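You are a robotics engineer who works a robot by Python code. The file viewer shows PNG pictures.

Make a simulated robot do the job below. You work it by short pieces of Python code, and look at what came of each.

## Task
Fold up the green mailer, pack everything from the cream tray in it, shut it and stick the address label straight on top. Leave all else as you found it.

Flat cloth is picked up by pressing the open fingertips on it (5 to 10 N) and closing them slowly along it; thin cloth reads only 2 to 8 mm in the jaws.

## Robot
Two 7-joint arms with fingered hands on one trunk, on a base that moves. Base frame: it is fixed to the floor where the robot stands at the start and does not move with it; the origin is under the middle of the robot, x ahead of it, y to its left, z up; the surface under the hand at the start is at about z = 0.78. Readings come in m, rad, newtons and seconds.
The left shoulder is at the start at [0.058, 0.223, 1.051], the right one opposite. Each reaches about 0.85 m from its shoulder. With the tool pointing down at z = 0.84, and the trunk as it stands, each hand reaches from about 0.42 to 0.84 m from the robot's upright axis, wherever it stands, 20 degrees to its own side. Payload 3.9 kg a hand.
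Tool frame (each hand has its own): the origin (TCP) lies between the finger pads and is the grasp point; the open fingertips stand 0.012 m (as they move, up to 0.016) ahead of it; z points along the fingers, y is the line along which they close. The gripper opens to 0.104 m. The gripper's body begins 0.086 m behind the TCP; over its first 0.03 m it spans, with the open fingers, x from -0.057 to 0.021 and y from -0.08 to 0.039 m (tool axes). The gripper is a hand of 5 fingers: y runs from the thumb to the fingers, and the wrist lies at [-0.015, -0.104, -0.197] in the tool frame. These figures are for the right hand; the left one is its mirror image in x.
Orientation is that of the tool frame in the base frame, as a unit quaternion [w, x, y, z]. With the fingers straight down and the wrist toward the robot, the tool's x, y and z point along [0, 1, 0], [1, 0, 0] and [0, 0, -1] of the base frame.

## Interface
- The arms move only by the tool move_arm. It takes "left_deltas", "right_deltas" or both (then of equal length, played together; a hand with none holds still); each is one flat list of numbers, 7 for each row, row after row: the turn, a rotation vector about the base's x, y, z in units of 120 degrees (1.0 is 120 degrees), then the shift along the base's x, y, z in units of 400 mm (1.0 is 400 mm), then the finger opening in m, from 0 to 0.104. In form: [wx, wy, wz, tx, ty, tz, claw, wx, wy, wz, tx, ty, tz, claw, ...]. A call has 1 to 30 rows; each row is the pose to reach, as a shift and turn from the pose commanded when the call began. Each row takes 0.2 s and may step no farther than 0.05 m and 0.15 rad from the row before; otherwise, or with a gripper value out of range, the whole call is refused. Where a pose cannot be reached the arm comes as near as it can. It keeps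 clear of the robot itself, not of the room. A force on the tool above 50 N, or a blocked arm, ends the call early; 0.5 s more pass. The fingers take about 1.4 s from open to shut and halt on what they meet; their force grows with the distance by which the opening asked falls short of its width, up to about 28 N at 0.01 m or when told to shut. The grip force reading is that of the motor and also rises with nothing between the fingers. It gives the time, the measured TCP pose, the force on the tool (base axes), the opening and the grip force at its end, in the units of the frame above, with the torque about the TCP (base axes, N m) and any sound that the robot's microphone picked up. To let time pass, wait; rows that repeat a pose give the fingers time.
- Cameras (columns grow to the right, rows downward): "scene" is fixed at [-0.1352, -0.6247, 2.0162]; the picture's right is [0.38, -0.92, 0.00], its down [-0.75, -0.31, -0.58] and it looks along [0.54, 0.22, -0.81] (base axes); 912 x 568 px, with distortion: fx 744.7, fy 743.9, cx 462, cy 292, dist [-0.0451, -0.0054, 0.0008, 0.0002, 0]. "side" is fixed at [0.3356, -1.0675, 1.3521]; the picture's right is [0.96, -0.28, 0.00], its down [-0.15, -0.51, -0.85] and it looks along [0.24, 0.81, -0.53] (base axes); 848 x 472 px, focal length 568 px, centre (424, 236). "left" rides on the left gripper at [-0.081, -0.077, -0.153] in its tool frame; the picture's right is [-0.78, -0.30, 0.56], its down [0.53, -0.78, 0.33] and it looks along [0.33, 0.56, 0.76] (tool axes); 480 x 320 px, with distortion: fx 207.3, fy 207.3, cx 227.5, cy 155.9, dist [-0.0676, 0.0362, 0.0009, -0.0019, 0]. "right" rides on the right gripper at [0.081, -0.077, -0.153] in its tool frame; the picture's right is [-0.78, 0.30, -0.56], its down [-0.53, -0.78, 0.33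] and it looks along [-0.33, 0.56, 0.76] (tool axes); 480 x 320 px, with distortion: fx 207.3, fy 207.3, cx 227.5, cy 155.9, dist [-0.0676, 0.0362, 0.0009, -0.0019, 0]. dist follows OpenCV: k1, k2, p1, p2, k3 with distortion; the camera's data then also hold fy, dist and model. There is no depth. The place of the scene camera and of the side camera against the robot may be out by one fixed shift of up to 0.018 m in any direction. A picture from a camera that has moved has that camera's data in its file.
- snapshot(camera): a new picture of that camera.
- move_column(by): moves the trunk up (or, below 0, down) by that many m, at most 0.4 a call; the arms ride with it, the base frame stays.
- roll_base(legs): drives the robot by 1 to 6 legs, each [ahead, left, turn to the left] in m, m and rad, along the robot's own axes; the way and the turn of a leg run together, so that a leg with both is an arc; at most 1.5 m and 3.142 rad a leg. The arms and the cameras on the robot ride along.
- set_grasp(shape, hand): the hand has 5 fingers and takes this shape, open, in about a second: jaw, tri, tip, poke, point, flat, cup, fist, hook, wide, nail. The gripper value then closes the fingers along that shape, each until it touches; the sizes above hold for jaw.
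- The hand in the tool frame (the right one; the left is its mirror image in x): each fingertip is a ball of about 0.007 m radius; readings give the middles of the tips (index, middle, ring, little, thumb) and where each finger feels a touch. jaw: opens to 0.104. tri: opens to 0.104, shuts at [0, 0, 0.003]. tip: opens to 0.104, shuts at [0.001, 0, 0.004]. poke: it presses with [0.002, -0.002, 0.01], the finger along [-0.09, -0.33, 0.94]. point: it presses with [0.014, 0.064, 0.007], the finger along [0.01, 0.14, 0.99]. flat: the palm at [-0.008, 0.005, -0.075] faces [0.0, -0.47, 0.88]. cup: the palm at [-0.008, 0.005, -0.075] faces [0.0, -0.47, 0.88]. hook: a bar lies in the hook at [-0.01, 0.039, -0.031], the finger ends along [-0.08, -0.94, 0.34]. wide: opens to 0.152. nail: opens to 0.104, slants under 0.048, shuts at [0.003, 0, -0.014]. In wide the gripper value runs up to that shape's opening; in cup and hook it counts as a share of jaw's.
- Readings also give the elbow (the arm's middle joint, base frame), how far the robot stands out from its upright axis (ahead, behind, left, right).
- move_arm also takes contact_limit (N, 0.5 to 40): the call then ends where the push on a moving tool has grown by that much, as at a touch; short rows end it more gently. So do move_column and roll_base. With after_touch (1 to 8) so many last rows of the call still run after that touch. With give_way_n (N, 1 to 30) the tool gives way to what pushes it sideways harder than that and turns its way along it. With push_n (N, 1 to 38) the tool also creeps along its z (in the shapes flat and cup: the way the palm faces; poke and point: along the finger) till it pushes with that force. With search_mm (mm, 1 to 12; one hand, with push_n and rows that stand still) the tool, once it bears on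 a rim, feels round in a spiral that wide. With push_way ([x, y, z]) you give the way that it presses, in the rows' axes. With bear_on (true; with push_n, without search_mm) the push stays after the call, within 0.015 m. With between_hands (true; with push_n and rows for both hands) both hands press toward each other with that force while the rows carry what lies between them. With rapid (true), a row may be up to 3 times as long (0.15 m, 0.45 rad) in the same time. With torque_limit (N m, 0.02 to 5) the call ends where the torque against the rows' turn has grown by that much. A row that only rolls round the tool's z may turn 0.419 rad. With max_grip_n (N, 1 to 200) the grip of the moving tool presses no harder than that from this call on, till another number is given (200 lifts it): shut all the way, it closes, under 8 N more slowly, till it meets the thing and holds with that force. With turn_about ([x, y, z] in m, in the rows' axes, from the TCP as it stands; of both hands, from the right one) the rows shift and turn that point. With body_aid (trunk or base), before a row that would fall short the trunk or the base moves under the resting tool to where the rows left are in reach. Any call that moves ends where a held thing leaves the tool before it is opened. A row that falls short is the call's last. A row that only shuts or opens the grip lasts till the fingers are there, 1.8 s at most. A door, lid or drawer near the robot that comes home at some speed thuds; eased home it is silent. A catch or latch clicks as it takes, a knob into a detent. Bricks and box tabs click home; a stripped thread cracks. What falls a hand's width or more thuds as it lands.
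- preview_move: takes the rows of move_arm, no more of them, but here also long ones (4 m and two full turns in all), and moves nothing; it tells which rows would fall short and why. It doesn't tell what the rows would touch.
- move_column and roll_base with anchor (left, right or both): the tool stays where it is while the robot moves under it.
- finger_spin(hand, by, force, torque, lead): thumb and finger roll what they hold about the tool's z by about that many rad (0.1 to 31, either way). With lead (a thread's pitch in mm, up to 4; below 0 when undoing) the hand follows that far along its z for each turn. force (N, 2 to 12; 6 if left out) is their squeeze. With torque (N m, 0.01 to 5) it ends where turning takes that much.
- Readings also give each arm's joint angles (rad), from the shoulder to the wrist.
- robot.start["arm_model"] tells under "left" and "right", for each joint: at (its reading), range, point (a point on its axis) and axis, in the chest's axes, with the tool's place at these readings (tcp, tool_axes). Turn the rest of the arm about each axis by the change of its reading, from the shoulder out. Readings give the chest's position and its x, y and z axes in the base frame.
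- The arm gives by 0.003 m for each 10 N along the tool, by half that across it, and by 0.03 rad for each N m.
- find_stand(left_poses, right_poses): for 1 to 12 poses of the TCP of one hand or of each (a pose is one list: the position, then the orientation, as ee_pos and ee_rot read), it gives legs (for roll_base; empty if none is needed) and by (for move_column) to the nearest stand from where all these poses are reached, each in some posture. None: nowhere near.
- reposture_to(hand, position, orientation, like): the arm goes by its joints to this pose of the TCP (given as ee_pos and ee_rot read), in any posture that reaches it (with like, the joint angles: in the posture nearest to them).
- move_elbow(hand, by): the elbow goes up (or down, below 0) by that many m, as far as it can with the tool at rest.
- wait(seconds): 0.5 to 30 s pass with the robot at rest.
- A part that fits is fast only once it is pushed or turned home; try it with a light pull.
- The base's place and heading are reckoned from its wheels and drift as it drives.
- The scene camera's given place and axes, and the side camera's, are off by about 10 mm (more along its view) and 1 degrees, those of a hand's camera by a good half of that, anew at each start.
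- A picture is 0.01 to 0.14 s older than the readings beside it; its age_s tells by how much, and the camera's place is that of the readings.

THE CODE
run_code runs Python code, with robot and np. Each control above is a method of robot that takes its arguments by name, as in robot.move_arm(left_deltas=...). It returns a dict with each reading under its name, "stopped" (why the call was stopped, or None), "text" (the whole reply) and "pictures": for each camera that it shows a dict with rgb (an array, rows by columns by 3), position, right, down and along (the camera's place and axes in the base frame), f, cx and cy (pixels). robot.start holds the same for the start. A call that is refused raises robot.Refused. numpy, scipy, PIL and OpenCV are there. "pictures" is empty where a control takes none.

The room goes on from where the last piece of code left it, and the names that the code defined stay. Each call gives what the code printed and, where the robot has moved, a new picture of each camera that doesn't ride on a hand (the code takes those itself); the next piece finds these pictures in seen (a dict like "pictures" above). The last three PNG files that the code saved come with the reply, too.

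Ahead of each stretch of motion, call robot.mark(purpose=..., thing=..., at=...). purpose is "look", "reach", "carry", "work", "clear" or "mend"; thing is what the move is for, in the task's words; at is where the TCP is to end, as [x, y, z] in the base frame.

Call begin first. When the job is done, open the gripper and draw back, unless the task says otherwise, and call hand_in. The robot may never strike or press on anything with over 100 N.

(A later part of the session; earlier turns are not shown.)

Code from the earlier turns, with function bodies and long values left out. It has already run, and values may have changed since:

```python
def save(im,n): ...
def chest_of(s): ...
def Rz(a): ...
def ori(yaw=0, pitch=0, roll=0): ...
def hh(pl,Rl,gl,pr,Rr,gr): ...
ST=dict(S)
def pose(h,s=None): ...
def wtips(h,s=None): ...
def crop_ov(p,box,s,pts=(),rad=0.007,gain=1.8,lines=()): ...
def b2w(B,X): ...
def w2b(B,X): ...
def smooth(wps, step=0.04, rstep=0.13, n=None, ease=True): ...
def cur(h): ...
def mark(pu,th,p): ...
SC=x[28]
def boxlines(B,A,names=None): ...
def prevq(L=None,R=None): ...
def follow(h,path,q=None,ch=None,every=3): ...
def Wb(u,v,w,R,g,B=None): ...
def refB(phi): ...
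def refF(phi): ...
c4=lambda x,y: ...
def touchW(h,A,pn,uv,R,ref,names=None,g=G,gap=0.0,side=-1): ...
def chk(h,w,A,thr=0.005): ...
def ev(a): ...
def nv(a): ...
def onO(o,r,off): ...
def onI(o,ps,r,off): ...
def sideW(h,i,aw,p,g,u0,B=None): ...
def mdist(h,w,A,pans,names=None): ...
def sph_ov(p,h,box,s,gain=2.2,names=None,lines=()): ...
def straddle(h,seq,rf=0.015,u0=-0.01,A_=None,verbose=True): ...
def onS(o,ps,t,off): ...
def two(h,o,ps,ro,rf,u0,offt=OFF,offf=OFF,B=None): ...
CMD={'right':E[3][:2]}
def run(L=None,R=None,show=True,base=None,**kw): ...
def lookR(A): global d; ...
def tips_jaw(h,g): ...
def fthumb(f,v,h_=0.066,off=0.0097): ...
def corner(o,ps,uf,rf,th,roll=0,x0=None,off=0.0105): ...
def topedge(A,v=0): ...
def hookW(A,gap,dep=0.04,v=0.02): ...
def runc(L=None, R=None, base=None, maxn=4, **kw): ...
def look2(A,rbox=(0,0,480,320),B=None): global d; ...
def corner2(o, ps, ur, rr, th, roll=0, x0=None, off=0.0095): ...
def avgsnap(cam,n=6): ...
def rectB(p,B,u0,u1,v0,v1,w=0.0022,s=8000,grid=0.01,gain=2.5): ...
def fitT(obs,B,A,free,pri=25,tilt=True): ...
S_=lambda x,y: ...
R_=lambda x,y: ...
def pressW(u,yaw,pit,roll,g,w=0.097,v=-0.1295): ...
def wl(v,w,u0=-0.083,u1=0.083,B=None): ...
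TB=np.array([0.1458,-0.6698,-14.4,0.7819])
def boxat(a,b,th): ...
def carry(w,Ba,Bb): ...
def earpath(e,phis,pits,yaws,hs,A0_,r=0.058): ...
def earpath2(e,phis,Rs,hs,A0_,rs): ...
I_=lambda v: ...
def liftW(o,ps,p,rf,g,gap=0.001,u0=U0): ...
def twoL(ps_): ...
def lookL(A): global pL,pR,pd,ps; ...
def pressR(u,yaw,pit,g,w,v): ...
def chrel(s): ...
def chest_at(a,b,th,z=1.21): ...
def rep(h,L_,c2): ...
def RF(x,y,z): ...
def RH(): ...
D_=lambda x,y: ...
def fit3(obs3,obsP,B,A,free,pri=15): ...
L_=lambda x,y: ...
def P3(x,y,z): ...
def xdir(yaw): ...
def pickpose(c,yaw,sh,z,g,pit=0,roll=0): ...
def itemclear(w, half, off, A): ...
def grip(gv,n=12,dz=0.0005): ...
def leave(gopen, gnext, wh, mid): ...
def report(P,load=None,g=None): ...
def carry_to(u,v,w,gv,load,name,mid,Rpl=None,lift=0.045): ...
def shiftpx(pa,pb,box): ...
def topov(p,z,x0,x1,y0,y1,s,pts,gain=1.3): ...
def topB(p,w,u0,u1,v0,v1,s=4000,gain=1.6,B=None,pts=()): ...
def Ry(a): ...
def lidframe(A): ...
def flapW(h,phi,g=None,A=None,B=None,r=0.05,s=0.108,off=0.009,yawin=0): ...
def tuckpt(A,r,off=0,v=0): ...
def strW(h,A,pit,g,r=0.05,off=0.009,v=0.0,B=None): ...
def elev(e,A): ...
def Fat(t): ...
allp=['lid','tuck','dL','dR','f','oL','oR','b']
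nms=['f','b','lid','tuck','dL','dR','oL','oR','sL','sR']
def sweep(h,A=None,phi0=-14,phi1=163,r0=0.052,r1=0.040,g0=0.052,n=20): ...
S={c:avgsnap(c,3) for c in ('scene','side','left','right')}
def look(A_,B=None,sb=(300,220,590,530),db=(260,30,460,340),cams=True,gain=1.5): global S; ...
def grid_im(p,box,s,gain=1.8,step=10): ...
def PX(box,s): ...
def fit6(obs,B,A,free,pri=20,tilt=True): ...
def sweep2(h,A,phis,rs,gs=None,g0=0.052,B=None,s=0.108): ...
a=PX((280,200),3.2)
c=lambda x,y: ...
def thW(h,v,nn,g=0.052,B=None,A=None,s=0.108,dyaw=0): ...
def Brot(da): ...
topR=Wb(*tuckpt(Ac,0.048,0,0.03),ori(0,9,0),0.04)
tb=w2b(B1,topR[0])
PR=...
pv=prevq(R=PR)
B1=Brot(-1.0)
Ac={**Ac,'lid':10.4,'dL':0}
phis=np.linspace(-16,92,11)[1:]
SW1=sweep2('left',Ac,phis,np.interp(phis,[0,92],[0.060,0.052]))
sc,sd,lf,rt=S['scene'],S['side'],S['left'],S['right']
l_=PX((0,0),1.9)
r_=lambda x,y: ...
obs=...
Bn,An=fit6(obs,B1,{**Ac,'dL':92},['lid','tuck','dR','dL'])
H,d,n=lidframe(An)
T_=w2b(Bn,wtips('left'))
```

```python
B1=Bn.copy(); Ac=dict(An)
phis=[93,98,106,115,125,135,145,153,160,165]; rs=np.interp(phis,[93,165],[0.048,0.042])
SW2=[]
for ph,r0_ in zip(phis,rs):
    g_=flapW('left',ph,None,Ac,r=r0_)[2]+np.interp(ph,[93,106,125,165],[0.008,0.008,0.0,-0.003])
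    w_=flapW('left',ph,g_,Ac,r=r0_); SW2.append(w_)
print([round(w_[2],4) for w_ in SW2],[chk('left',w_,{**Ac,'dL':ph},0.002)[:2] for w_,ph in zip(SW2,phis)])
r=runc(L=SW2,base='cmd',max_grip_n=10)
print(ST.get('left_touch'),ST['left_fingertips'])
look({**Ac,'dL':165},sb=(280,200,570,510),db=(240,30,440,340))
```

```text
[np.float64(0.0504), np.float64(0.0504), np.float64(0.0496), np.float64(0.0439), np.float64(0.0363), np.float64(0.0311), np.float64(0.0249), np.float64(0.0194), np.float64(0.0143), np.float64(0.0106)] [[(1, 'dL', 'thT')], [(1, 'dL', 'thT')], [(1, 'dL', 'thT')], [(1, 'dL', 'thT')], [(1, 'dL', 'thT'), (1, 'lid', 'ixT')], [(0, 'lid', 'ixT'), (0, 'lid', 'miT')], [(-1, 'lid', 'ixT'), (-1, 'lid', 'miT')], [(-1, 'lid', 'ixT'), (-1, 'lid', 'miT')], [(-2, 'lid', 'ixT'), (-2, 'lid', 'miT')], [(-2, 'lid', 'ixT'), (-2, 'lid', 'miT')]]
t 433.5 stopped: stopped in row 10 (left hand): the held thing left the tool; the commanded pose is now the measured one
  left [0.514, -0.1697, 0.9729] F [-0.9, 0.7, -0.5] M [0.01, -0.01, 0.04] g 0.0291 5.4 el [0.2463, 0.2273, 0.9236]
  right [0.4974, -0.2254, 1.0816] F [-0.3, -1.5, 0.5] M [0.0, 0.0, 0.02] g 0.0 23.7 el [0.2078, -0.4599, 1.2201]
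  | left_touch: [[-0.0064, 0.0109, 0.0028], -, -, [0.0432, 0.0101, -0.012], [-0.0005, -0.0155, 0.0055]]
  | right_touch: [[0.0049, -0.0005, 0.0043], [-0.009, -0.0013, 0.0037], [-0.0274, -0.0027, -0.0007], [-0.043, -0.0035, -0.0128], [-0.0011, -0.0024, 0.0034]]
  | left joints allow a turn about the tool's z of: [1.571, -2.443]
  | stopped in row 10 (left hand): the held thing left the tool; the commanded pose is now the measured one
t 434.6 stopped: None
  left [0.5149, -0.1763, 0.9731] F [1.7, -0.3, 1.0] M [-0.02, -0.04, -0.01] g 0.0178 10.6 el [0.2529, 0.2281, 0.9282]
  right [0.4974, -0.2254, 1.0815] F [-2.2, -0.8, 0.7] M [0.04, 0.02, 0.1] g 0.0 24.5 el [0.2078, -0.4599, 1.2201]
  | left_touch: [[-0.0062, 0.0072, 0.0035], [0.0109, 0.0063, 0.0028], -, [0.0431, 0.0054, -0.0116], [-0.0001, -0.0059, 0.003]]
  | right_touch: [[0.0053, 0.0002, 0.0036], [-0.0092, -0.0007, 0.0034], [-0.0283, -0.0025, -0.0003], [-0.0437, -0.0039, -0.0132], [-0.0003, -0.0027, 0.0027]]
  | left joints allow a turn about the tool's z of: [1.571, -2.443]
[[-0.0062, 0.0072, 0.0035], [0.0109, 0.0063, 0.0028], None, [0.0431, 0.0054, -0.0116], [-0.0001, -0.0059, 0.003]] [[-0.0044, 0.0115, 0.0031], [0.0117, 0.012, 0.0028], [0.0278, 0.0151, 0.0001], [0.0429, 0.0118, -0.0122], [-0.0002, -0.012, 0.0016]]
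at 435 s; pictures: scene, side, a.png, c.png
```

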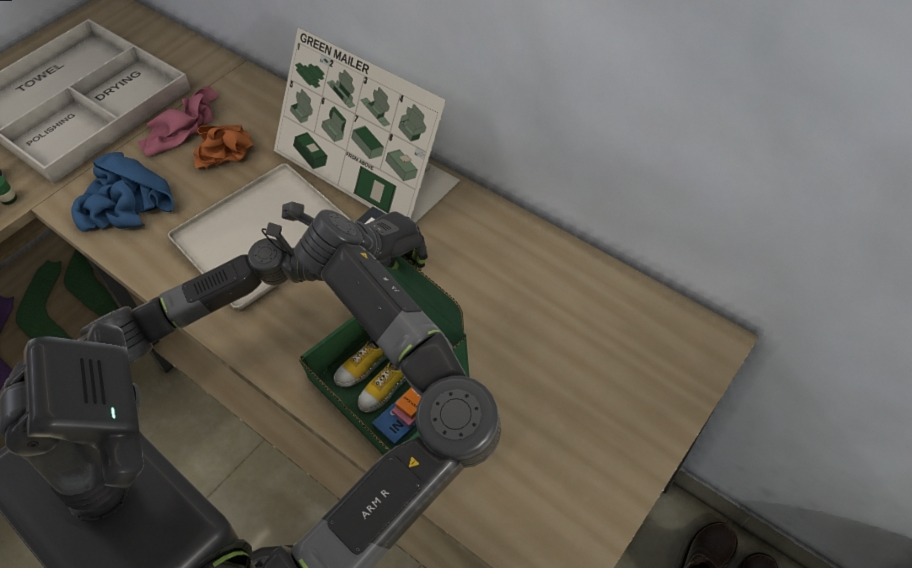

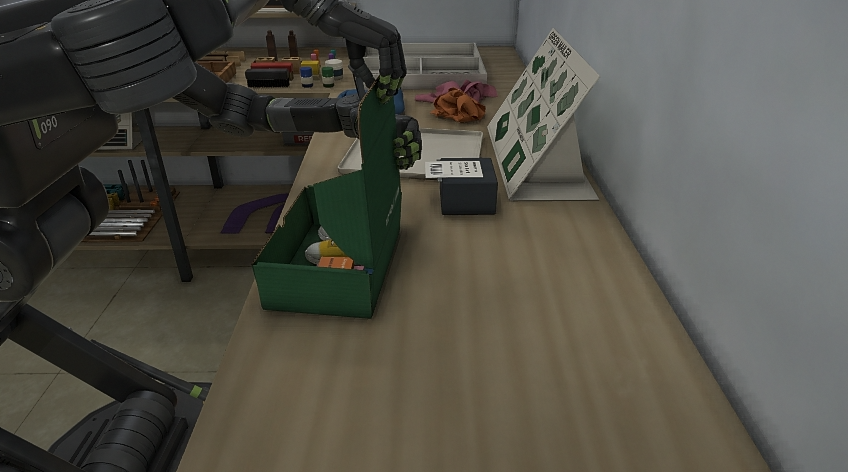

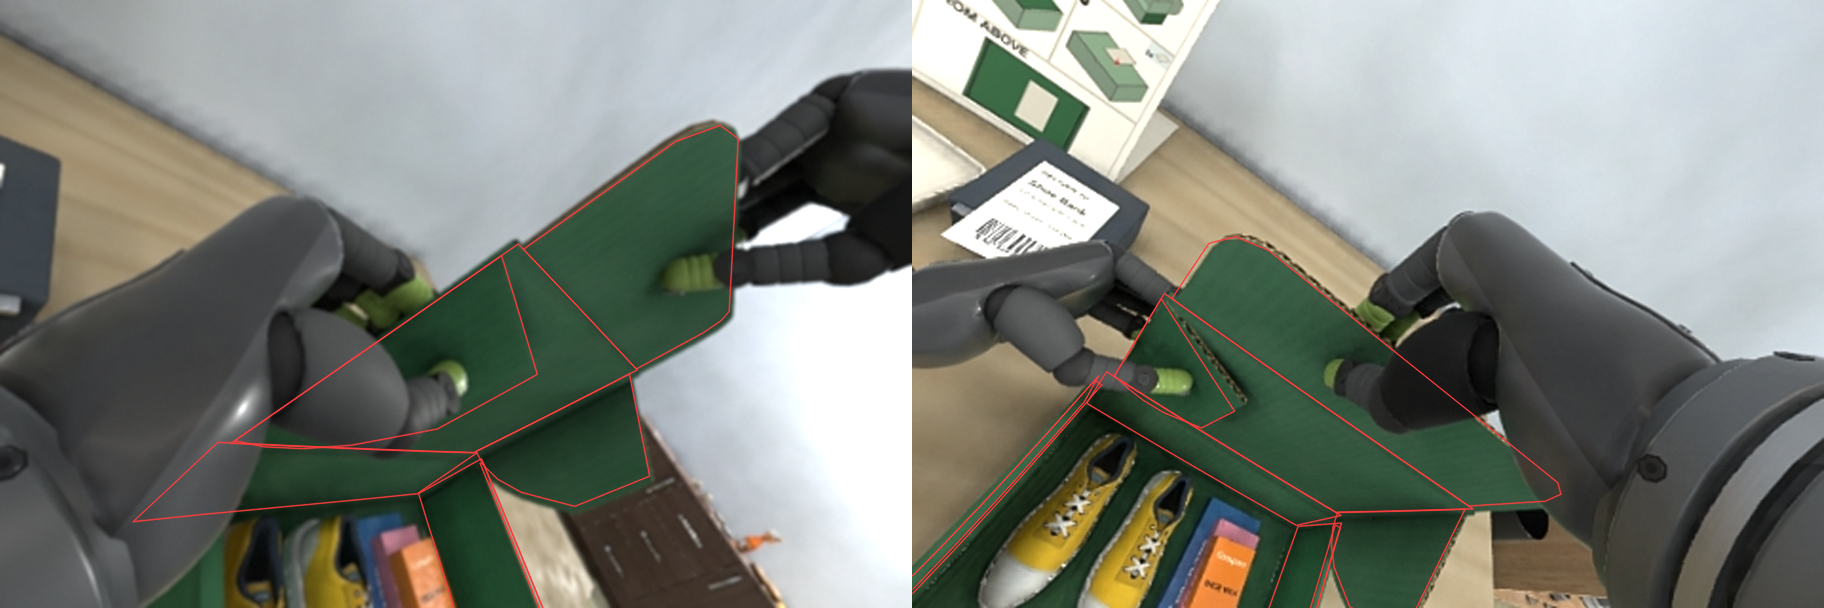

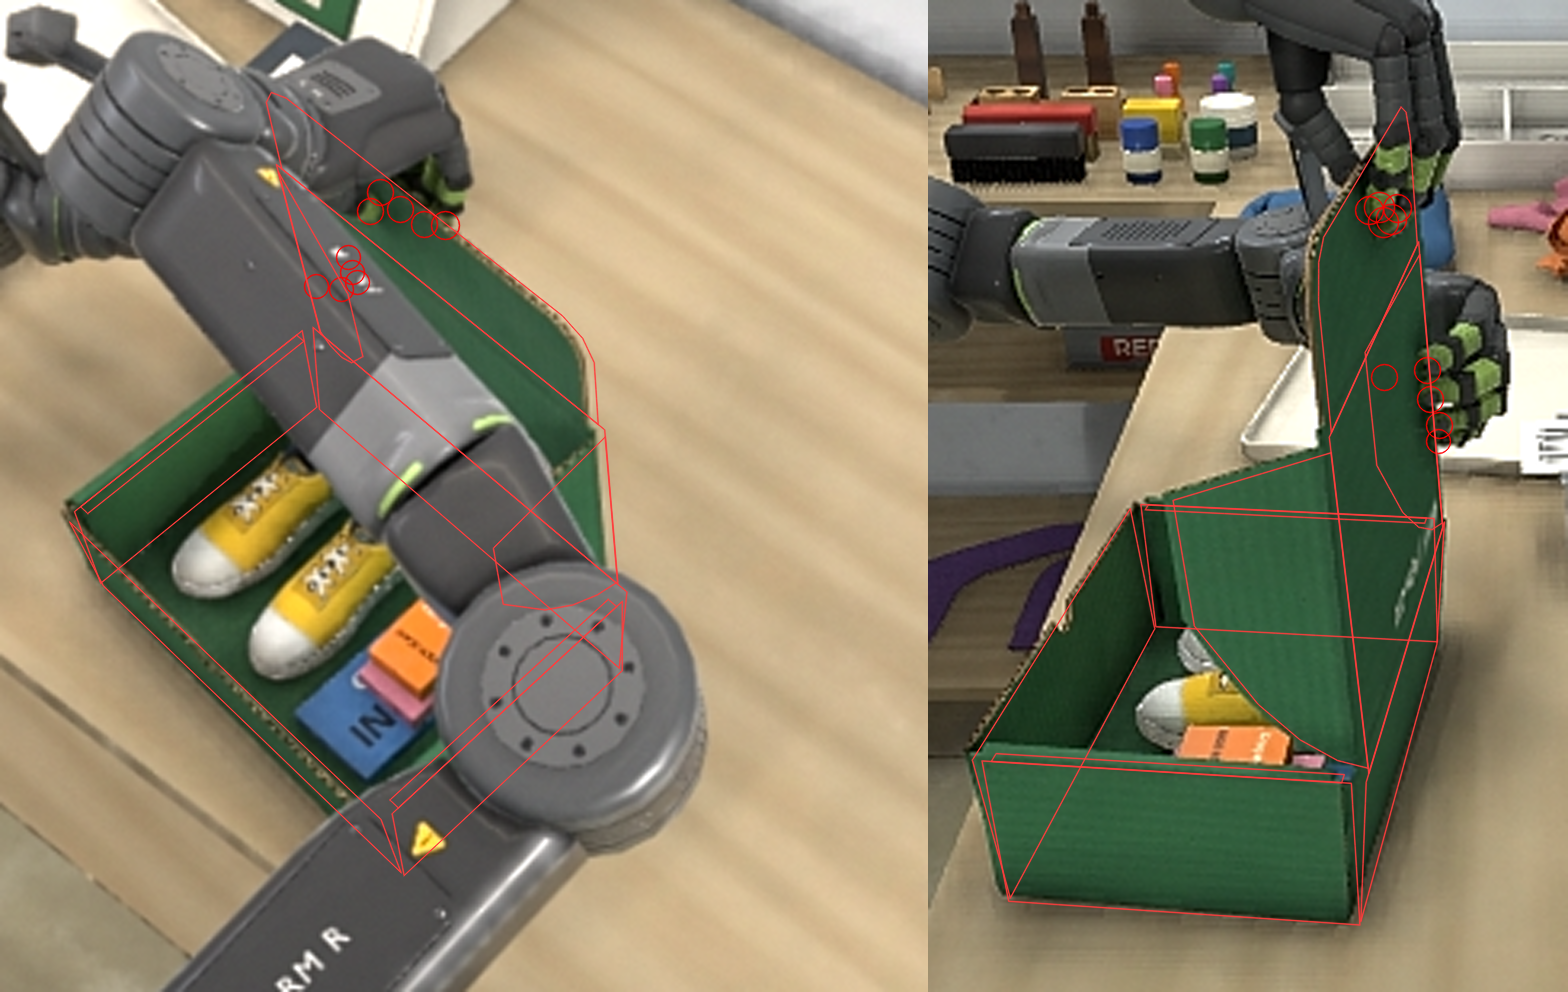

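```python
piv=b2w(B1,[0.08,0.09,0]); B1=Brot(-0.9); Ac={**Ac,'dL':172,'lid':7.6}
print(B1,np.round(w2b(B1,pose('right')[0]),3),np.round(w2b(B1,pose('left')[0]),3))
def straddle(A,r=0.052,d_=0.030,v=0.0,off=0.009,back=0.009,B=None,h='right'):
    # thumb on the tuck's outer face, fingertips on the lid's outer face d_ from the crease
    H,d,n=lidframe(A); th=tuckpt(A,r,off,v); fi=H+d*(0.170*SC-d_)-n*back+[0,v,0]
    y=fi-th; L_=np.linalg.norm(y); pit=np.degrees(np.arctan2(y[2],y[0])); g=L_-0.015
    return strW(h,A,pit,g,r,off,v,B),pit
wS,pitS=straddle({**Ac,'tuck':104},back=0.011); print(pitS,wS[2],np.round(w2b(B1,wS[0]),3))
gS=wS[2]; p,R=pose('right'); pb=w2b(B1,p)
t0=strW('right',{**Ac,'tuck':-22},-8,gS,r=0.060,v=0.005); tb=w2b(B1,t0[0])
PA=smooth([(p,R,gS),Wb(pb[0]+0.004,0.026,0.335,ori(2,5,0),gS),Wb(pb[0]+0.03,0.018,0.352,ori(1,0,0),gS),Wb(tb[0]-0.008,0.009,0.338,ori(0,-6,0),gS),t0],step=0.025)
phis=np.linspace(-22,104,14)[1:]
PB=[strW('right',{**Ac,'tuck':ph},np.interp(ph,[-22,60,104],[-8,-14,pitS]),gS,r=np.interp(ph,[0,104],[0.060,0.052]),v=np.interp(ph,[0,104],[0.005,0])) for ph in phis]
print([round(float(mdist('right',w_,Ac,allp)),3) for w_ in PA])
for w_,ph in zip(PB,phis): print(round(ph),np.round(w2b(B1,w_[0]),3),chk('right',w_,{**Ac,'tuck':max(-1,ph)},0.004)[:3],hh(*cur('left'),*w_))
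print(prevq(R=PA+PB))
PC=[straddle(elev(e,{**Ac,'tuck':104}))[0] for e in np.linspace(84,20,9)]
print(prevq(R=PA+PB+PC)); q=follow('right',PA+PB+PC,every=4)
```

```text
[  0.40629935  -0.22381635 -22.4757775    0.7819    ] [0.085 0.033 0.3  ] [0.082 0.085 0.191]
-19.142426333389377 0.05379739983536118 [0.065 0.    0.236]
[0.021, 0.018, 0.013, 0.016, 0.02, 0.02]
-12 [0.137 0.005 0.307] [] (122, 'ixT', 'thT')
-3 [0.127 0.005 0.309] [(2, 'tuck', 'th'), (3, 'tuck', 'thT')] (124, 'ixT', 'thT')
7 [0.117 0.005 0.308] [(1, 'tuck', 'thT'), (2, 'tuck', 'th')] (121, 'ixT', 'ixT')
17 [0.107 0.004 0.306] [(1, 'tuck', 'thT'), (3, 'tuck', 'th')] (116, 'ixT', 'ixT')
26 [0.098 0.004 0.302] [(1, 'tuck', 'thT'), (3, 'tuck', 'th')] (110, 'ixT', 'ixT')
36 [0.089 0.003 0.297] [(1, 'tuck', 'thT'), (4, 'tuck', 'th')] (104, 'ixT', 'ixT')
46 [0.082 0.003 0.29 ] [(1, 'tuck', 'thT')] (97, 'ixT', 'ixT')
56 [0.075 0.002 0.283] [(1, 'tuck', 'thT')] (91, 'ixT', 'ixT')
65 [0.07  0.002 0.274] [(1, 'tuck', 'thT')] (84, 'ixT', 'ixT')
75 [0.067 0.001 0.265] [(1, 'tuck', 'thT')] (78, 'ixT', 'ixT')
85 [0.065 0.001 0.255] [(1, 'tuck', 'thT'), (4, 'lid', 'ixT'), (4, 'lid', 'miT')] (73, 'ixT', 'ixT')
94 [0.064 0.    0.245] [(1, 'tuck', 'thT'), (2, 'lid', 'ixT'), (2, 'lid', 'miT')] (69, 'ixT', 'ixT')
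104 [0.065 0.    0.236] [(1, 'tuck', 'thT'), (2, 'lid', 'ixT'), (2, 'lid', 'miT')] (65, 'ixT', 'ixT')
every row is in reach
every row is in reach
0 [ 1.9   0.15 -1.47  1.48  1.08 -1.55  1.32] 0.0 0.0 [-0.2  -0.05  0.45]
4 [ 1.92  0.05 -1.47  0.97  1.3  -1.54  1.  ] 0.0 0.0 [-0.2  -0.01  0.46]
8 [ 1.91  0.1  -1.5   1.09  1.36 -1.56  1.08] 0.0 0.0 [-0.2  -0.03  0.45]
12 [ 1.92  0.15 -1.54  1.25  1.43 -1.57  1.19] 0.0 0.0 [-0.2  -0.05  0.45]
16 [ 1.89  0.17 -1.58  1.31  1.47 -1.54  1.23] 0.0 0.0 [-0.2  -0.05  0.44]
20 [ 1.9   0.23 -1.66  1.6   1.34 -1.48  1.47] 0.0 0.0 [-0.2  -0.07  0.45]
24 [ 1.89  0.1  -1.93  2.12  0.73 -1.74  2.18] 0.0 0.0 [-0.2  -0.03  0.44]
27 [ 1.84 -0.34 -2.39  2.07  0.6  -2.01  2.73] 0.01 0.04 [-0.21  0.11  0.41]
at 435 s; pictures: scene, side
```

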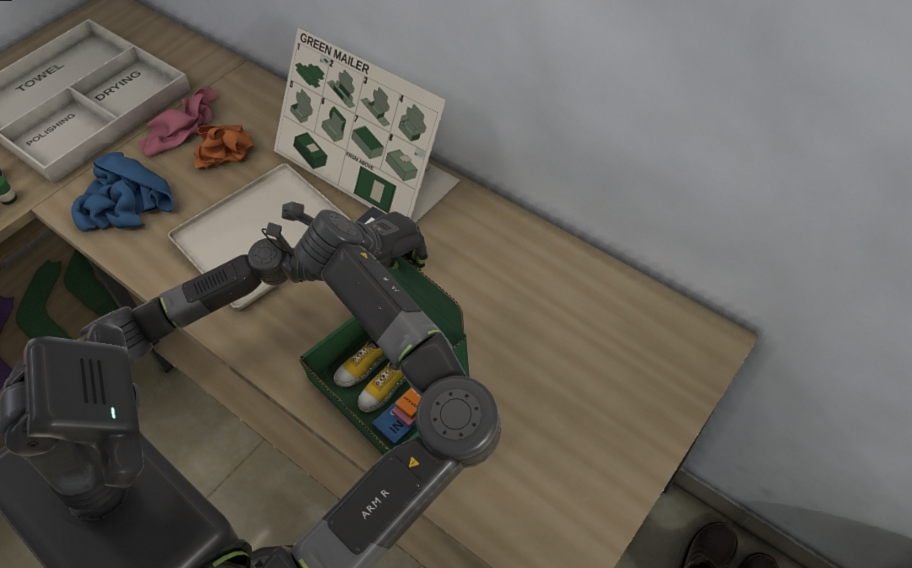

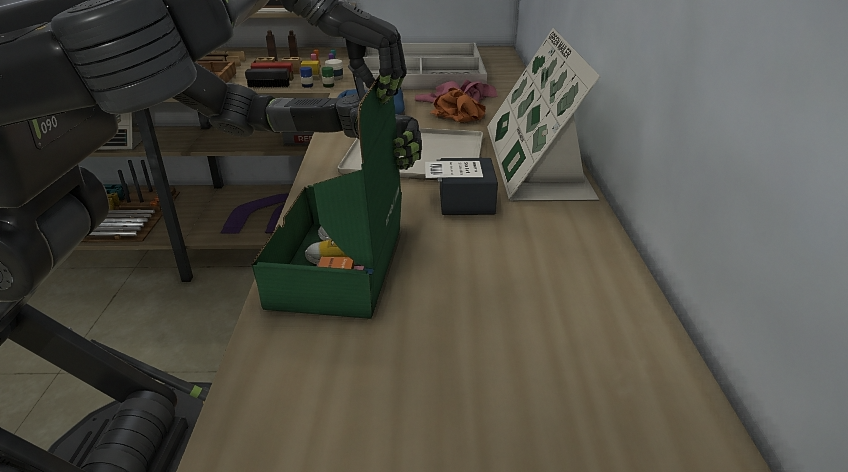

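```python
pc,Rc=CMD['right']
mark('reach','tuck flap',t0[0]); r=run(R=[(pc,Rc,gS)],base='cmd',max_grip_n=200)
if not r['stopped']: r=run(R=PA,base='cmd')
if not r['stopped']:
    mark('work','tuck flap',PB[-1][0]); r=runc(R=PB+[PB[-1]]*2,base='cmd')
print([l for l in r['text'].split('\n') if 'mean' in l or 'fingertips' in l])
look({**Ac,'tuck':104},sb=(280,200,570,510),db=(240,30,440,340))
```

```text
t 438.0 stopped: None
  left [0.5168, -0.1754, 0.9726] F [-0.1, 0.6, -0.7] M [-0.02, -0.02, -0.01] g 0.0077 0.9 el [0.2529, 0.2281, 0.9282]
  right [0.4965, -0.2255, 1.0816] F [-0.1, -0.1, -0.5] M [0.03, 0.05, 0.01] g 0.0526 0.1 el [0.2101, -0.4602, 1.2186]
  | left_touch: [[-0.0055, 0.0024, 0.0038], [0.0106, 0.0032, 0.0043], -, -, [0.0, -0.009, 0.0049]]
  | right joints allow a turn about the tool's z of: [1.396, -2.269]
t 439.8 stopped: None
  left [0.5169, -0.1756, 0.9728] F [1.1, 0.6, 0.3] M [-0.01, -0.05, -0.04] g 0.008 0.5 el [0.2492, 0.2252, 0.9244]
  right [0.5413, -0.2751, 1.0872] F [0.2, 0.5, -0.4] M [-0.03, 0.0, -0.02] g 0.0527 0.0 el [0.2213, -0.4221, 1.2181]
  | left_touch: [[-0.0062, 0.0039, 0.0043], [0.0109, 0.004, 0.0047], -, -, [-0.0006, -0.0105, 0.0042]]
  | right joints allow a turn about the tool's z of: [0.698, -1.396]
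t 441.5 stopped: stopped in row 7 (left hand): the held thing left the tool; the commanded pose is now the measured one
  left [0.5147, -0.1768, 0.9728] F [-2.4, 0.4, -0.9] M [-0.03, 0.01, 0.04] g 0.0104 0.1 el [0.2473, 0.2274, 0.9263]
  right [0.4941, -0.2561, 1.0845] F [1.3, -0.8, -0.6] M [0.0, 0.01, -0.03] g 0.0538 0.0 el [0.2163, -0.4453, 1.2185]
  | left_touch: [-, -, -, -, [-0.0013, -0.0082, 0.0045]]
  | right_touch: [-, -, -, -, [0.0047, -0.0426, 0.0053]]
  | right joints allow a turn about the tool's z of: [1.047, -1.745]
  | stopped in row 7 (left hand): the held thing left the tool; the commanded pose is now the measured one
t 444.3 stopped: None
  left [0.512, -0.1756, 0.9704] F [-4.1, 3.9, -5.9] M [-0.29, -0.49, -0.42] g 0.0111 0.0 el [0.2491, 0.2261, 0.9202]
  right [0.4674, -0.2517, 1.0201] F [5.3, -4.9, 7.8] M [0.17, 0.29, 0.05] g 0.0527 0.1 el [0.2168, -0.4608, 1.176]
  | left_touch: [-, -, -, [0.044, 0.0137, -0.0136], [0.0003, -0.0146, 0.006]]
  | right_touch: [-, -, -, -, [0.002, -0.0376, 0.0114]]
  | right joints allow a turn about the tool's z of: [1.047, -1.92]
['left_mean force: [-4.5, 3.01, -5.83]', 'left_fingertips: [[-0.006, 0.013, 0.0043], [0.0108, 0.0121, 0.0037], [0.0279, 0.0136, 0.0006], [0.0426, 0.0171, -0.0119], [0.0023, -0.0188, 0.0037]]', 'right_mean force: [5.31, -4.01, 6.64]', 'right_fingertips: [[0.0063, 0.0342, 0.0041], [-0.011, 0.0343, 0.0047], [-0.0268, 0.0335, 0.0004], [-0.0422, 0.0365, -0.0117], [-0.0006, -0.0338, 0.0023]]']
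at 444 s; pictures: scene, side, a.png, c.png
```

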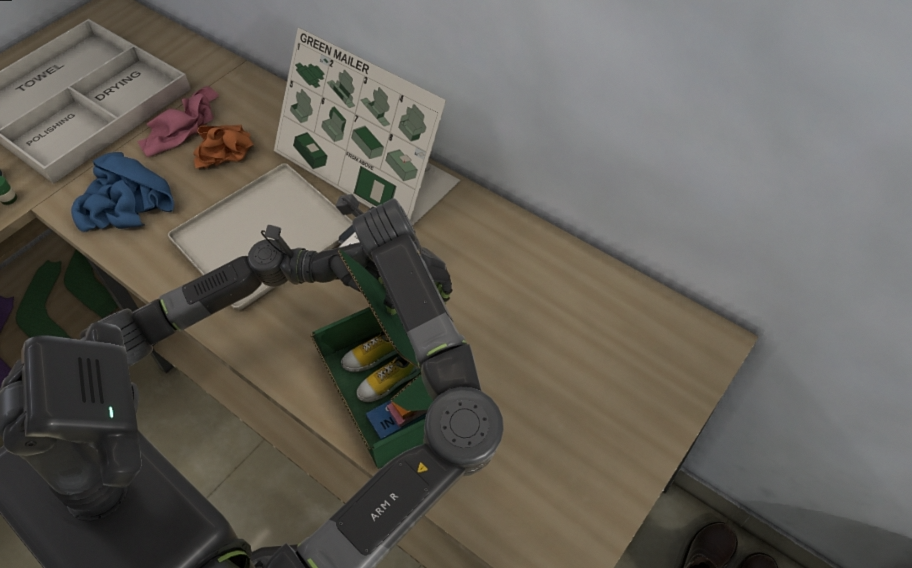

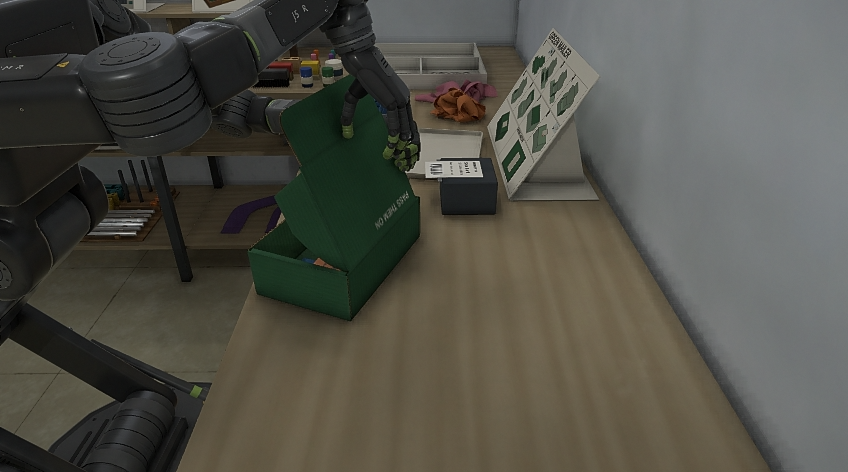

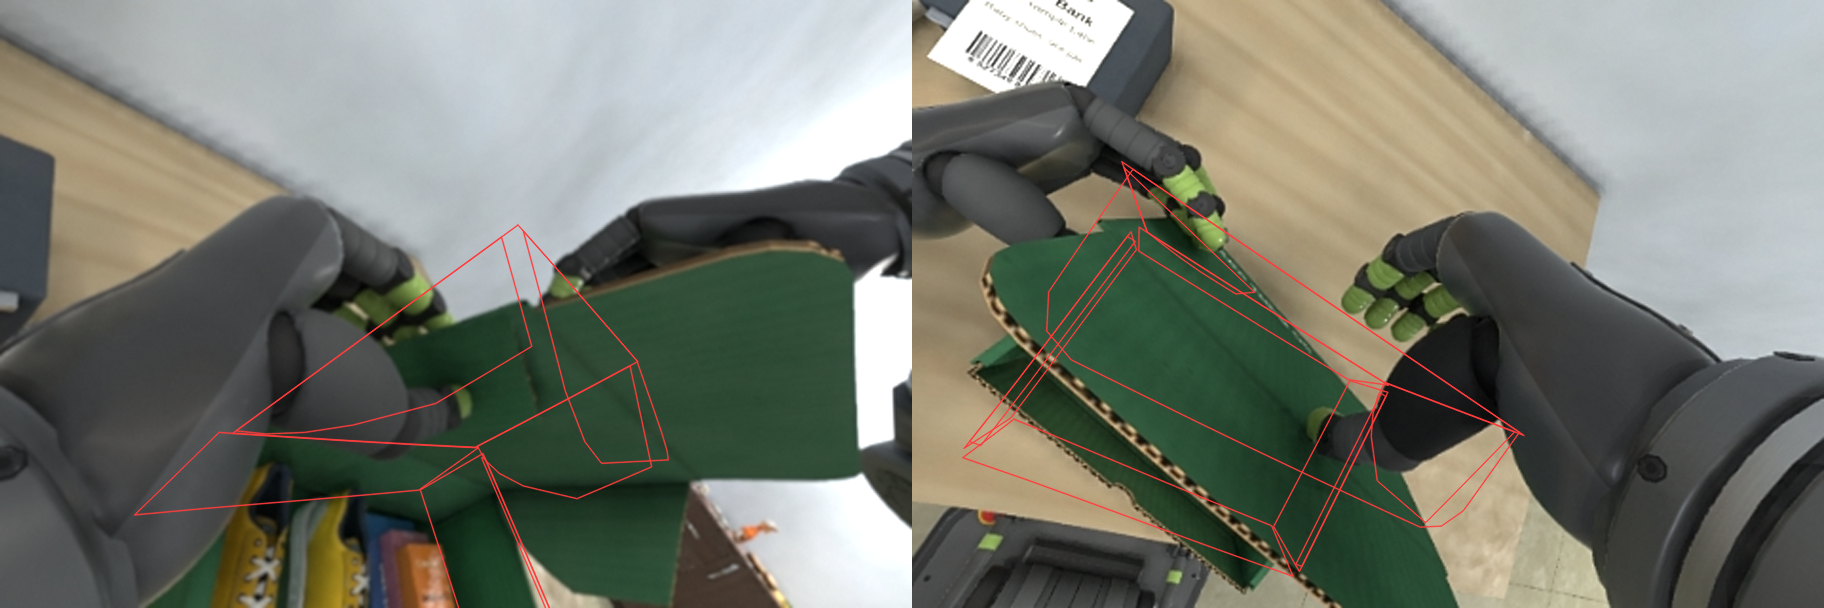

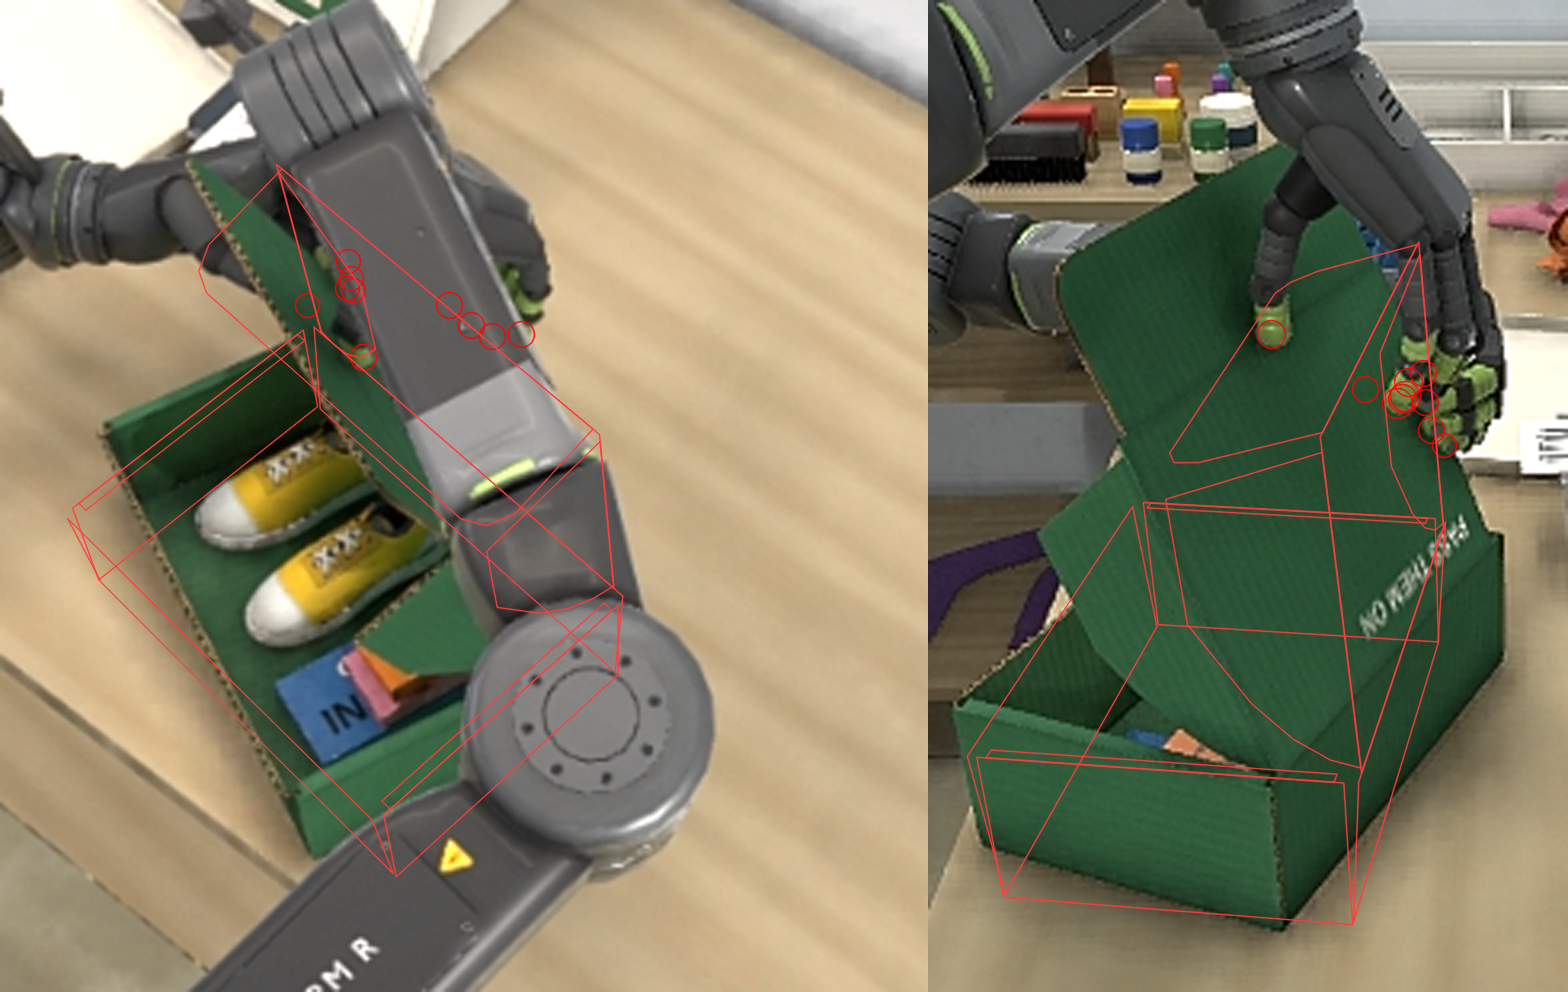

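```python
a=PX((280,200),3.2); c=lambda x,y:PX((240,30),3.2)(x-928,y); sc,sd,lf,rt=S['scene'],S['side'],S['left'],S['right']
obs=[(sc,(-.170,.1305),a(105,433)),(sc,(-.088,-.133,0),a(316,857)),(sc,(-.170,-.1305),a(292,795)),(sc,(.308,-.198),a(353,643)),(sc,(.416,.105),a(190,163)),
 (sd,(.088,-.133,0),c(1283,930)),(sd,(-.088,-.133,0),c(982,845)),(sd,(.088,-.132,.086),c(1272,780)),(sd,(.088,.133,0),c(1504,657)),(sd,(.088,.132,.086),c(1502,534)),(sd,(-.170,-.1305),c(956,702)),(sd,(.341,-.1234),c(1120,438)),(sd,(.308,-.198),c(1040,534)),
 (lf,(.341,.1234),l_(528,299)),(lf,(.341,-.1234),l_(693,482)),(lf,(.308,-.198),l_(672,606)),(rt,(.341,.1234),r_(1100,220)),(rt,(-.170,.1305),r_(970,372))]
Bn,An=fit6(obs,np.r_[B1[:2],B1[2]-18,B1[3]],{**Ac,'lid':25,'tuck':10},['lid','tuck','dR','b'])
H,d,n=lidframe(An)
for h in ('left','right'):
    T_=w2b(Bn,wtips(h)); print(h,np.round(np.c_[(T_-H)@d,T_[:,1],(T_-H)@n],4))
print(np.round(w2b(TB,b2w(Bn,[[-.088,.133,0],[-.088,-.133,0],[.088,.133,0]])),3))
save(np.hstack([crop_ov(sc,(280,200,570,510),3.2,lines=boxlines(Bn,An,nms)),crop_ov(sd,(240,30,440,340),3.2,lines=boxlines(Bn,An,nms))]),'a.png')
```

```text
B [  0.4183  -0.2197 -38.5183   0.7819] T [0.152 0.504] -24.1 tilt [-0.1 -0.1] dz 0.0032 {'lid': 22.7, 'tuck': -1.4, 'dR': 96.5, 'b': 91.1} res [0.8 1.1 1.  0.9 0.7 1.1 0.5 1.  1.3 1.3 1.6 2.2 0.6 0.8 3.3 1.  3.5 1.3]
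left [[ 0.1126  0.0922 -0.0212]
 [ 0.0972  0.0929 -0.0145]
 [ 0.081   0.0967 -0.0092]
 [ 0.0675  0.11   -0.0042]
 [ 0.1151  0.0842  0.0106]]
right [[ 0.127   0.02   -0.0574]
 [ 0.1246  0.0033 -0.0613]
 [ 0.1266 -0.0117 -0.0676]
 [ 0.1318 -0.0247 -0.0817]
 [ 0.1729 -0.0039 -0.0127]]
[[0.126 0.661 0.   ]
 [0.017 0.418 0.   ]
 [0.287 0.589 0.   ]]
at 444 s; pictures: a.png
```

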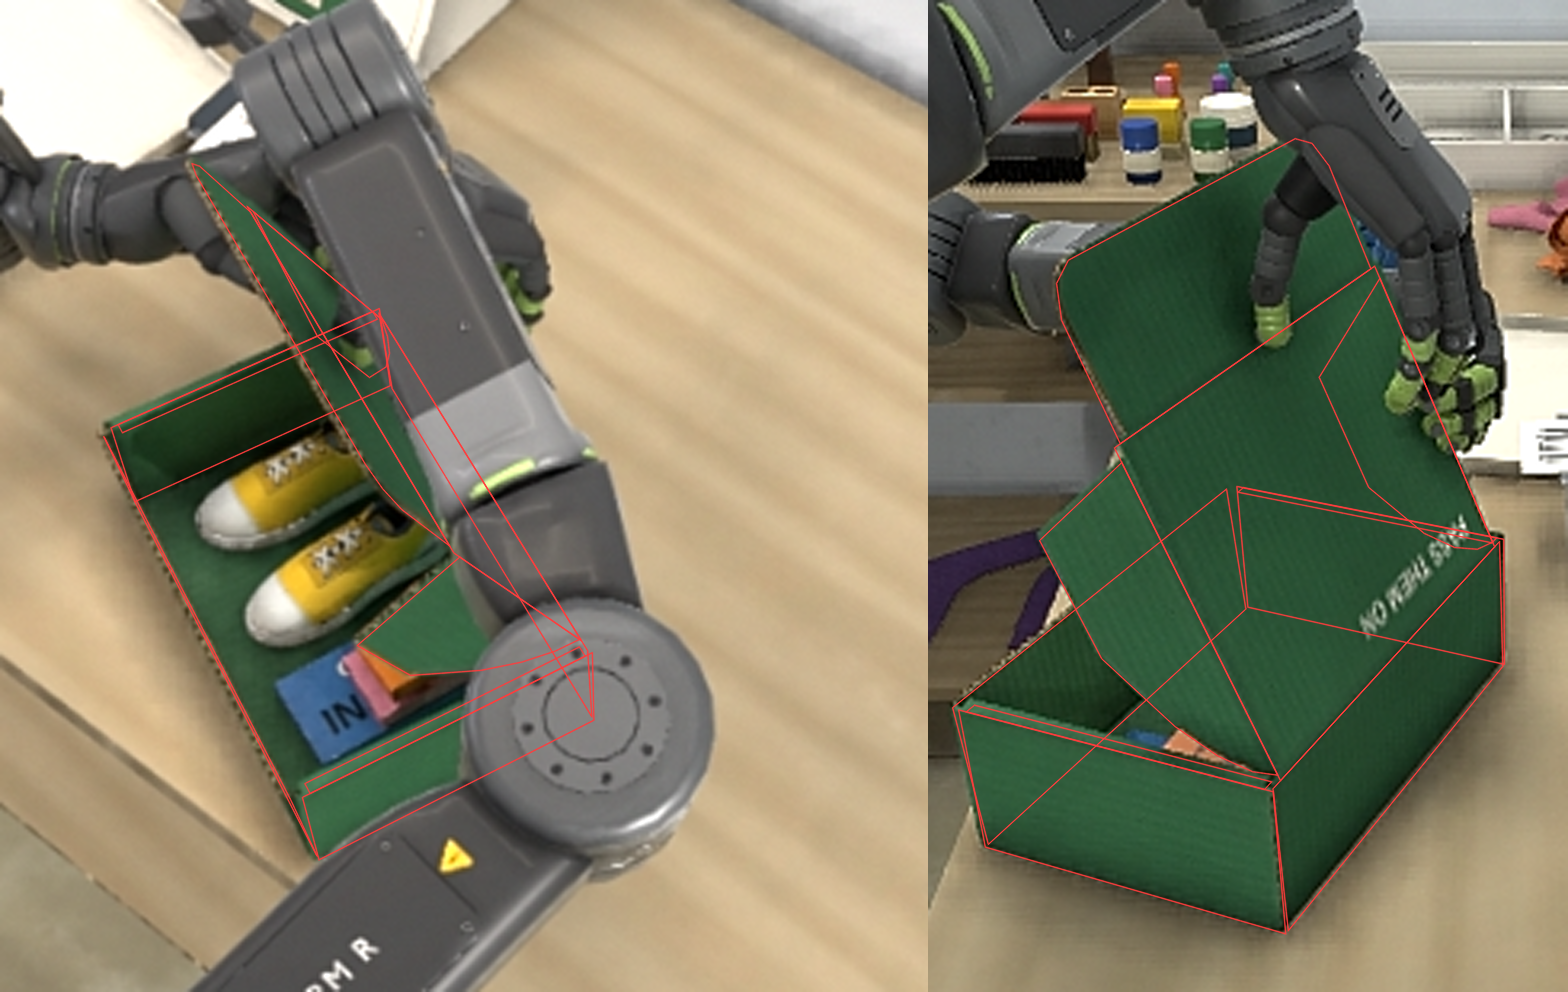

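```python
B1=Bn.copy(); Aj={**An,'tuck':0,'dL':170}; Ac={**An,'b':87,'lid':9,'tuck':1,'dL':103}
def chainW(A,pit,g,r=0.055,v=-0.045,off=0.008,B=None,yaw=0):
    # left index and middle fingertips on the tuck's outer face at r from its crease
    R=ori(yaw,pit,0); t=tips_jaw('left',g); m=(t[0]+t[1])/2; m[0]=0
    return Wb(*(tuckpt(A,r,off,v)-R@m),R,g,B)
def lean(l,ph,A=None): A=Ac if A is None else A; return {**A,'lid':90+l-A['b'],'tuck':ph}
pw=pressR(-0.012,90,42,0.03,0.087+0.007+0.016,-0.129); print(np.round(w2b(B1,pw[0]),3))
p,R=pose('right'); pb=w2b(B1,p); Rb=Rz(-B1[2])@R; print(np.round(pb,3))
PR=smooth([cur('right'),Wb(pb[0]+0.022,pb[1]-0.006,pb[2]+0.012,Rb,0.054),Wb(0.105,-0.09,0.255,ori(25,-8,8),0.05),Wb(0.085,-0.19,0.225,ori(55,15,12),0.04),Wb(0.02,-0.195,0.16,ori(82,36,3),0.03),pw],step=0.036)
for A_ in (Aj,{**Aj,'lid':14}): print([round(float(mdist('right',w_,A_,allp+['sR'])),3) for w_ in PR])
print(prevq(R=PR)); q=follow('right',PR,every=4)
KL=[('pinch',chainW(lean(6,2),8,0.0)),('f50',chainW(lean(0,50),50,0.0)),('f108',chainW(lean(-8,108),85,0.0)),('e70',chainW(lean(20,106),62,0.045)),('e45',chainW(lean(45,105),45,0.045,r=0.048)),('e26',chainW(lean(64,104),36,0.045,r=0.043)),('e16',chainW(lean(74,99),34,0.045,r=0.042))]
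for k,w_ in KL: print(k,np.round(w2b(B1,w_[0]),3),'wrist',np.round(w2b(np.r_[ST['robot x, y, heading'][:2],RH(),0],w_[0]+w_[1]@[0.015,-0.104,-0.197]),3))
rep('left',KL,chest_of(ST))
print(prevq(L=[w_ for k,w_ in KL]))
```

```text
[-0.014 -0.148  0.098]
[0.058 0.006 0.238]
[0.028, 0.04, 0.048, 0.053, 0.054, 0.061, 0.073, 0.078, 0.068, 0.058, 0.051, 0.05, 0.046, 0.036, 0.021, 0.006]
[0.001, 0.013, 0.023, 0.027, 0.029, 0.042, 0.061, 0.059, 0.053, 0.049, 0.05, 0.052, 0.048, 0.037, 0.022, 0.008]
every row is in reach
0 [ 1.74  0.16 -1.39  1.2   1.32 -1.66  1.11] 0.0 0.0 [-0.19 -0.05  0.4 ]
4 [ 1.66  0.71 -1.34  1.75  1.29 -1.32  0.95] 0.0 0.0 [-0.26 -0.22  0.38]
8 [ 1.37  1.19 -1.24  2.05  1.46 -0.72  0.32] 0.0 0.0 [-0.38 -0.32  0.34]
12 [ 0.82  1.28 -1.02  2.08  2.28 -0.37 -1.02] 0.0 0.0 [-0.43 -0.33  0.29]
15 [ 0.5   1.03 -0.82  1.98  2.28 -0.45 -1.33] 0.0 0.0 [-0.43 -0.29  0.21]
pinch [ 0.066 -0.045  0.31 ] wrist [0.407 0.029 1.272]
f50 [ 0.047 -0.045  0.291] wrist [0.307 0.068 1.12 ]
f108 [ 0.054 -0.045  0.242] wrist [0.326 0.061 0.938]
e70 [-0.033 -0.045  0.192] wrist [0.228 0.099 0.975]
e45 [-0.083 -0.045  0.147] wrist [0.191 0.114 0.995]
e26 [-0.103 -0.045  0.103] wrist [0.184 0.116 0.983]
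e16 [-0.111 -0.045  0.076] wrist [0.181 0.118 0.963]
   left pinch:0.000/0.64/q4=1.7/q6=-1.4  f50:0.000/0.30/q4=2.2/q6=-1.3  f108:0.000/0.23/q4=1.9/q6=0.1  e70:0.000/0.20/q4=2.3/q6=-0.7  e45:0.000/0.05/q4=2.5/q6=-1.0  e26:0.000/0.05/q4=2.5/q6=-1.1  e16:0.000/0.09/q4=2.4/q6=-1.1
left hand would fall short: row 1, 2 (row 1: the arm would meet the other arm; short by 0.038 m and 0.314 rad; another posture of the arm reaches the last pose; with body_aid the robot looks for a place from which the rows are in reach)
at 444 s; pictures: scene, side
```

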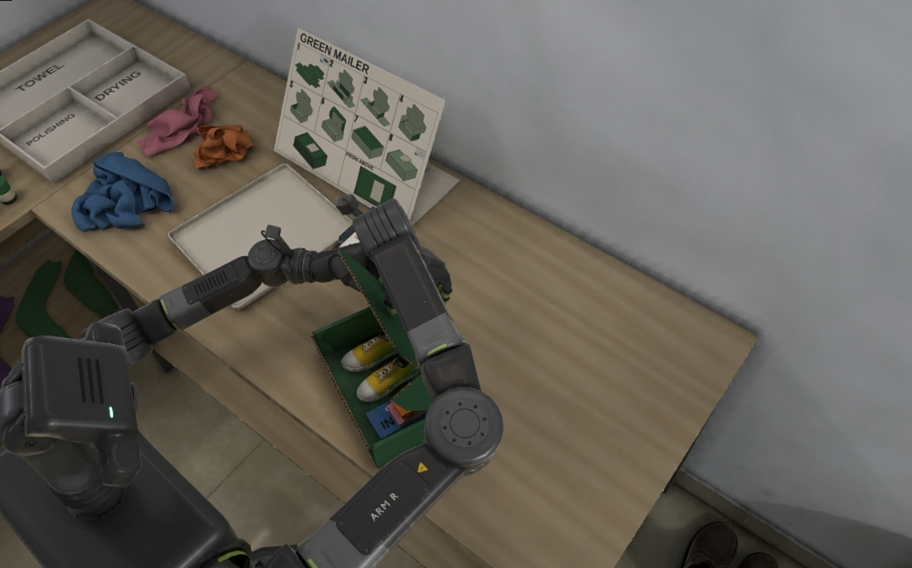

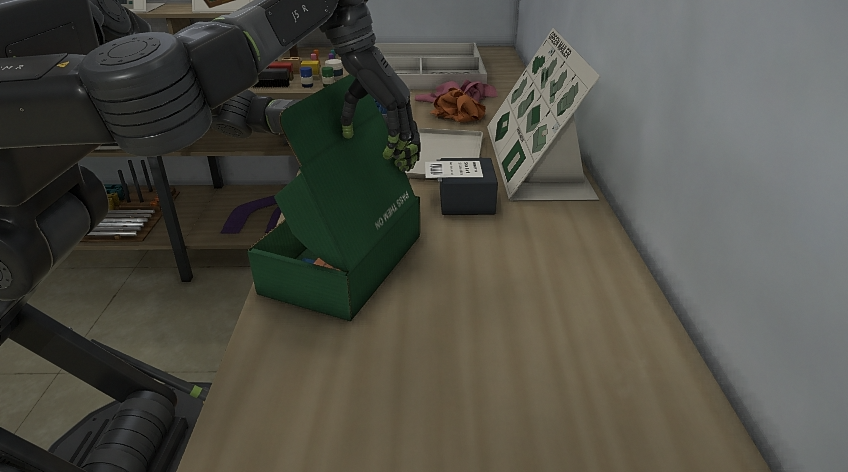

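```python
rb=w2b(TB,[ST['robot x, y, heading'][0],ST['robot x, y, heading'][1],0]); c21=chest_at(rb[0],rb[1],RH()-TB[2],1.21)
rep('left',KL,c21); rep('right',[('press',pw)],c21)
print([round(float(mdist('right',w_,Ac,allp+['sR'])),3) for w_ in PR])
H,d,n=lidframe(Ac); T_=w2b(B1,wtips('left')); print(np.round(np.c_[(T_-H)@d,T_[:,1],(T_-H)@n],4))
pw=pressR(-0.012,90,42,0.03,0.087+0.007+0.022,-0.131)
PR=smooth([cur('right'),Wb(pb[0]+0.022,pb[1]-0.006,pb[2]+0.012,Rb,0.054),Wb(0.118,-0.09,0.255,ori(25,-8,8),0.05),Wb(0.095,-0.195,0.225,ori(55,15,12),0.04),Wb(0.02,-0.197,0.16,ori(82,36,3),0.03),pw],step=0.036)
mark('mend','mailer side wall',pw[0]); r=runc(R=PR,base='cmd')
print(ST.get('left_touch'))
look({**Aj,'lid':17},sb=(280,200,570,510),db=(240,30,440,340))
```

```text
left pinch:0.000/0.66/q4=1.7/q6=-1.3  f50:0.000/0.39/q4=2.1/q6=-1.0  f108:0.000/0.30/q4=1.7/q6=0.3  e70:0.000/0.39/q4=2.1/q6=-0.3  e45:0.000/0.23/q4=2.3/q6=-0.8  e26:0.000/0.24/q4=2.3/q6=-0.9  e16:0.000/0.29/q4=2.2/q6=-0.8
   right press:0.000/0.72/q4=1.8/q6=-0.9
[-0.012, -0.012, -0.01, -0.006, 0.001, 0.028, 0.036, 0.038, 0.04, 0.046, 0.053, 0.054, 0.05, 0.039, 0.025, 0.013]
[[0.1144 0.0922 0.0202]
 [0.0977 0.0929 0.0218]
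 [0.0807 0.0967 0.0219]
 [0.0663 0.11   0.0225]
 [0.1071 0.0842 0.0512]]
t 448.9 stopped: None
  left [0.5138, -0.1768, 0.973] F [-0.8, 0.6, -0.8] M [0.02, -0.01, -0.01] g 0.0123 0.0 el [0.2469, 0.2282, 0.9252]
  right [0.3118, -0.3295, 0.8856] F [-1.4, 0.6, 0.3] M [-0.02, 0.0, 0.04] g 0.0315 0.0 el [-0.0797, -0.6243, 1.0018]
  | left_touch: [[-0.0066, 0.0079, 0.0006], -, -, -, [0.0001, -0.0085, 0.0074]]
  | right joints allow a turn about the tool's z of: [1.047, -2.967]
[[-0.0066, 0.0079, 0.0006], None, None, None, [0.0001, -0.0085, 0.0074]]
at 449 s; pictures: scene, side, a.png, c.png
```

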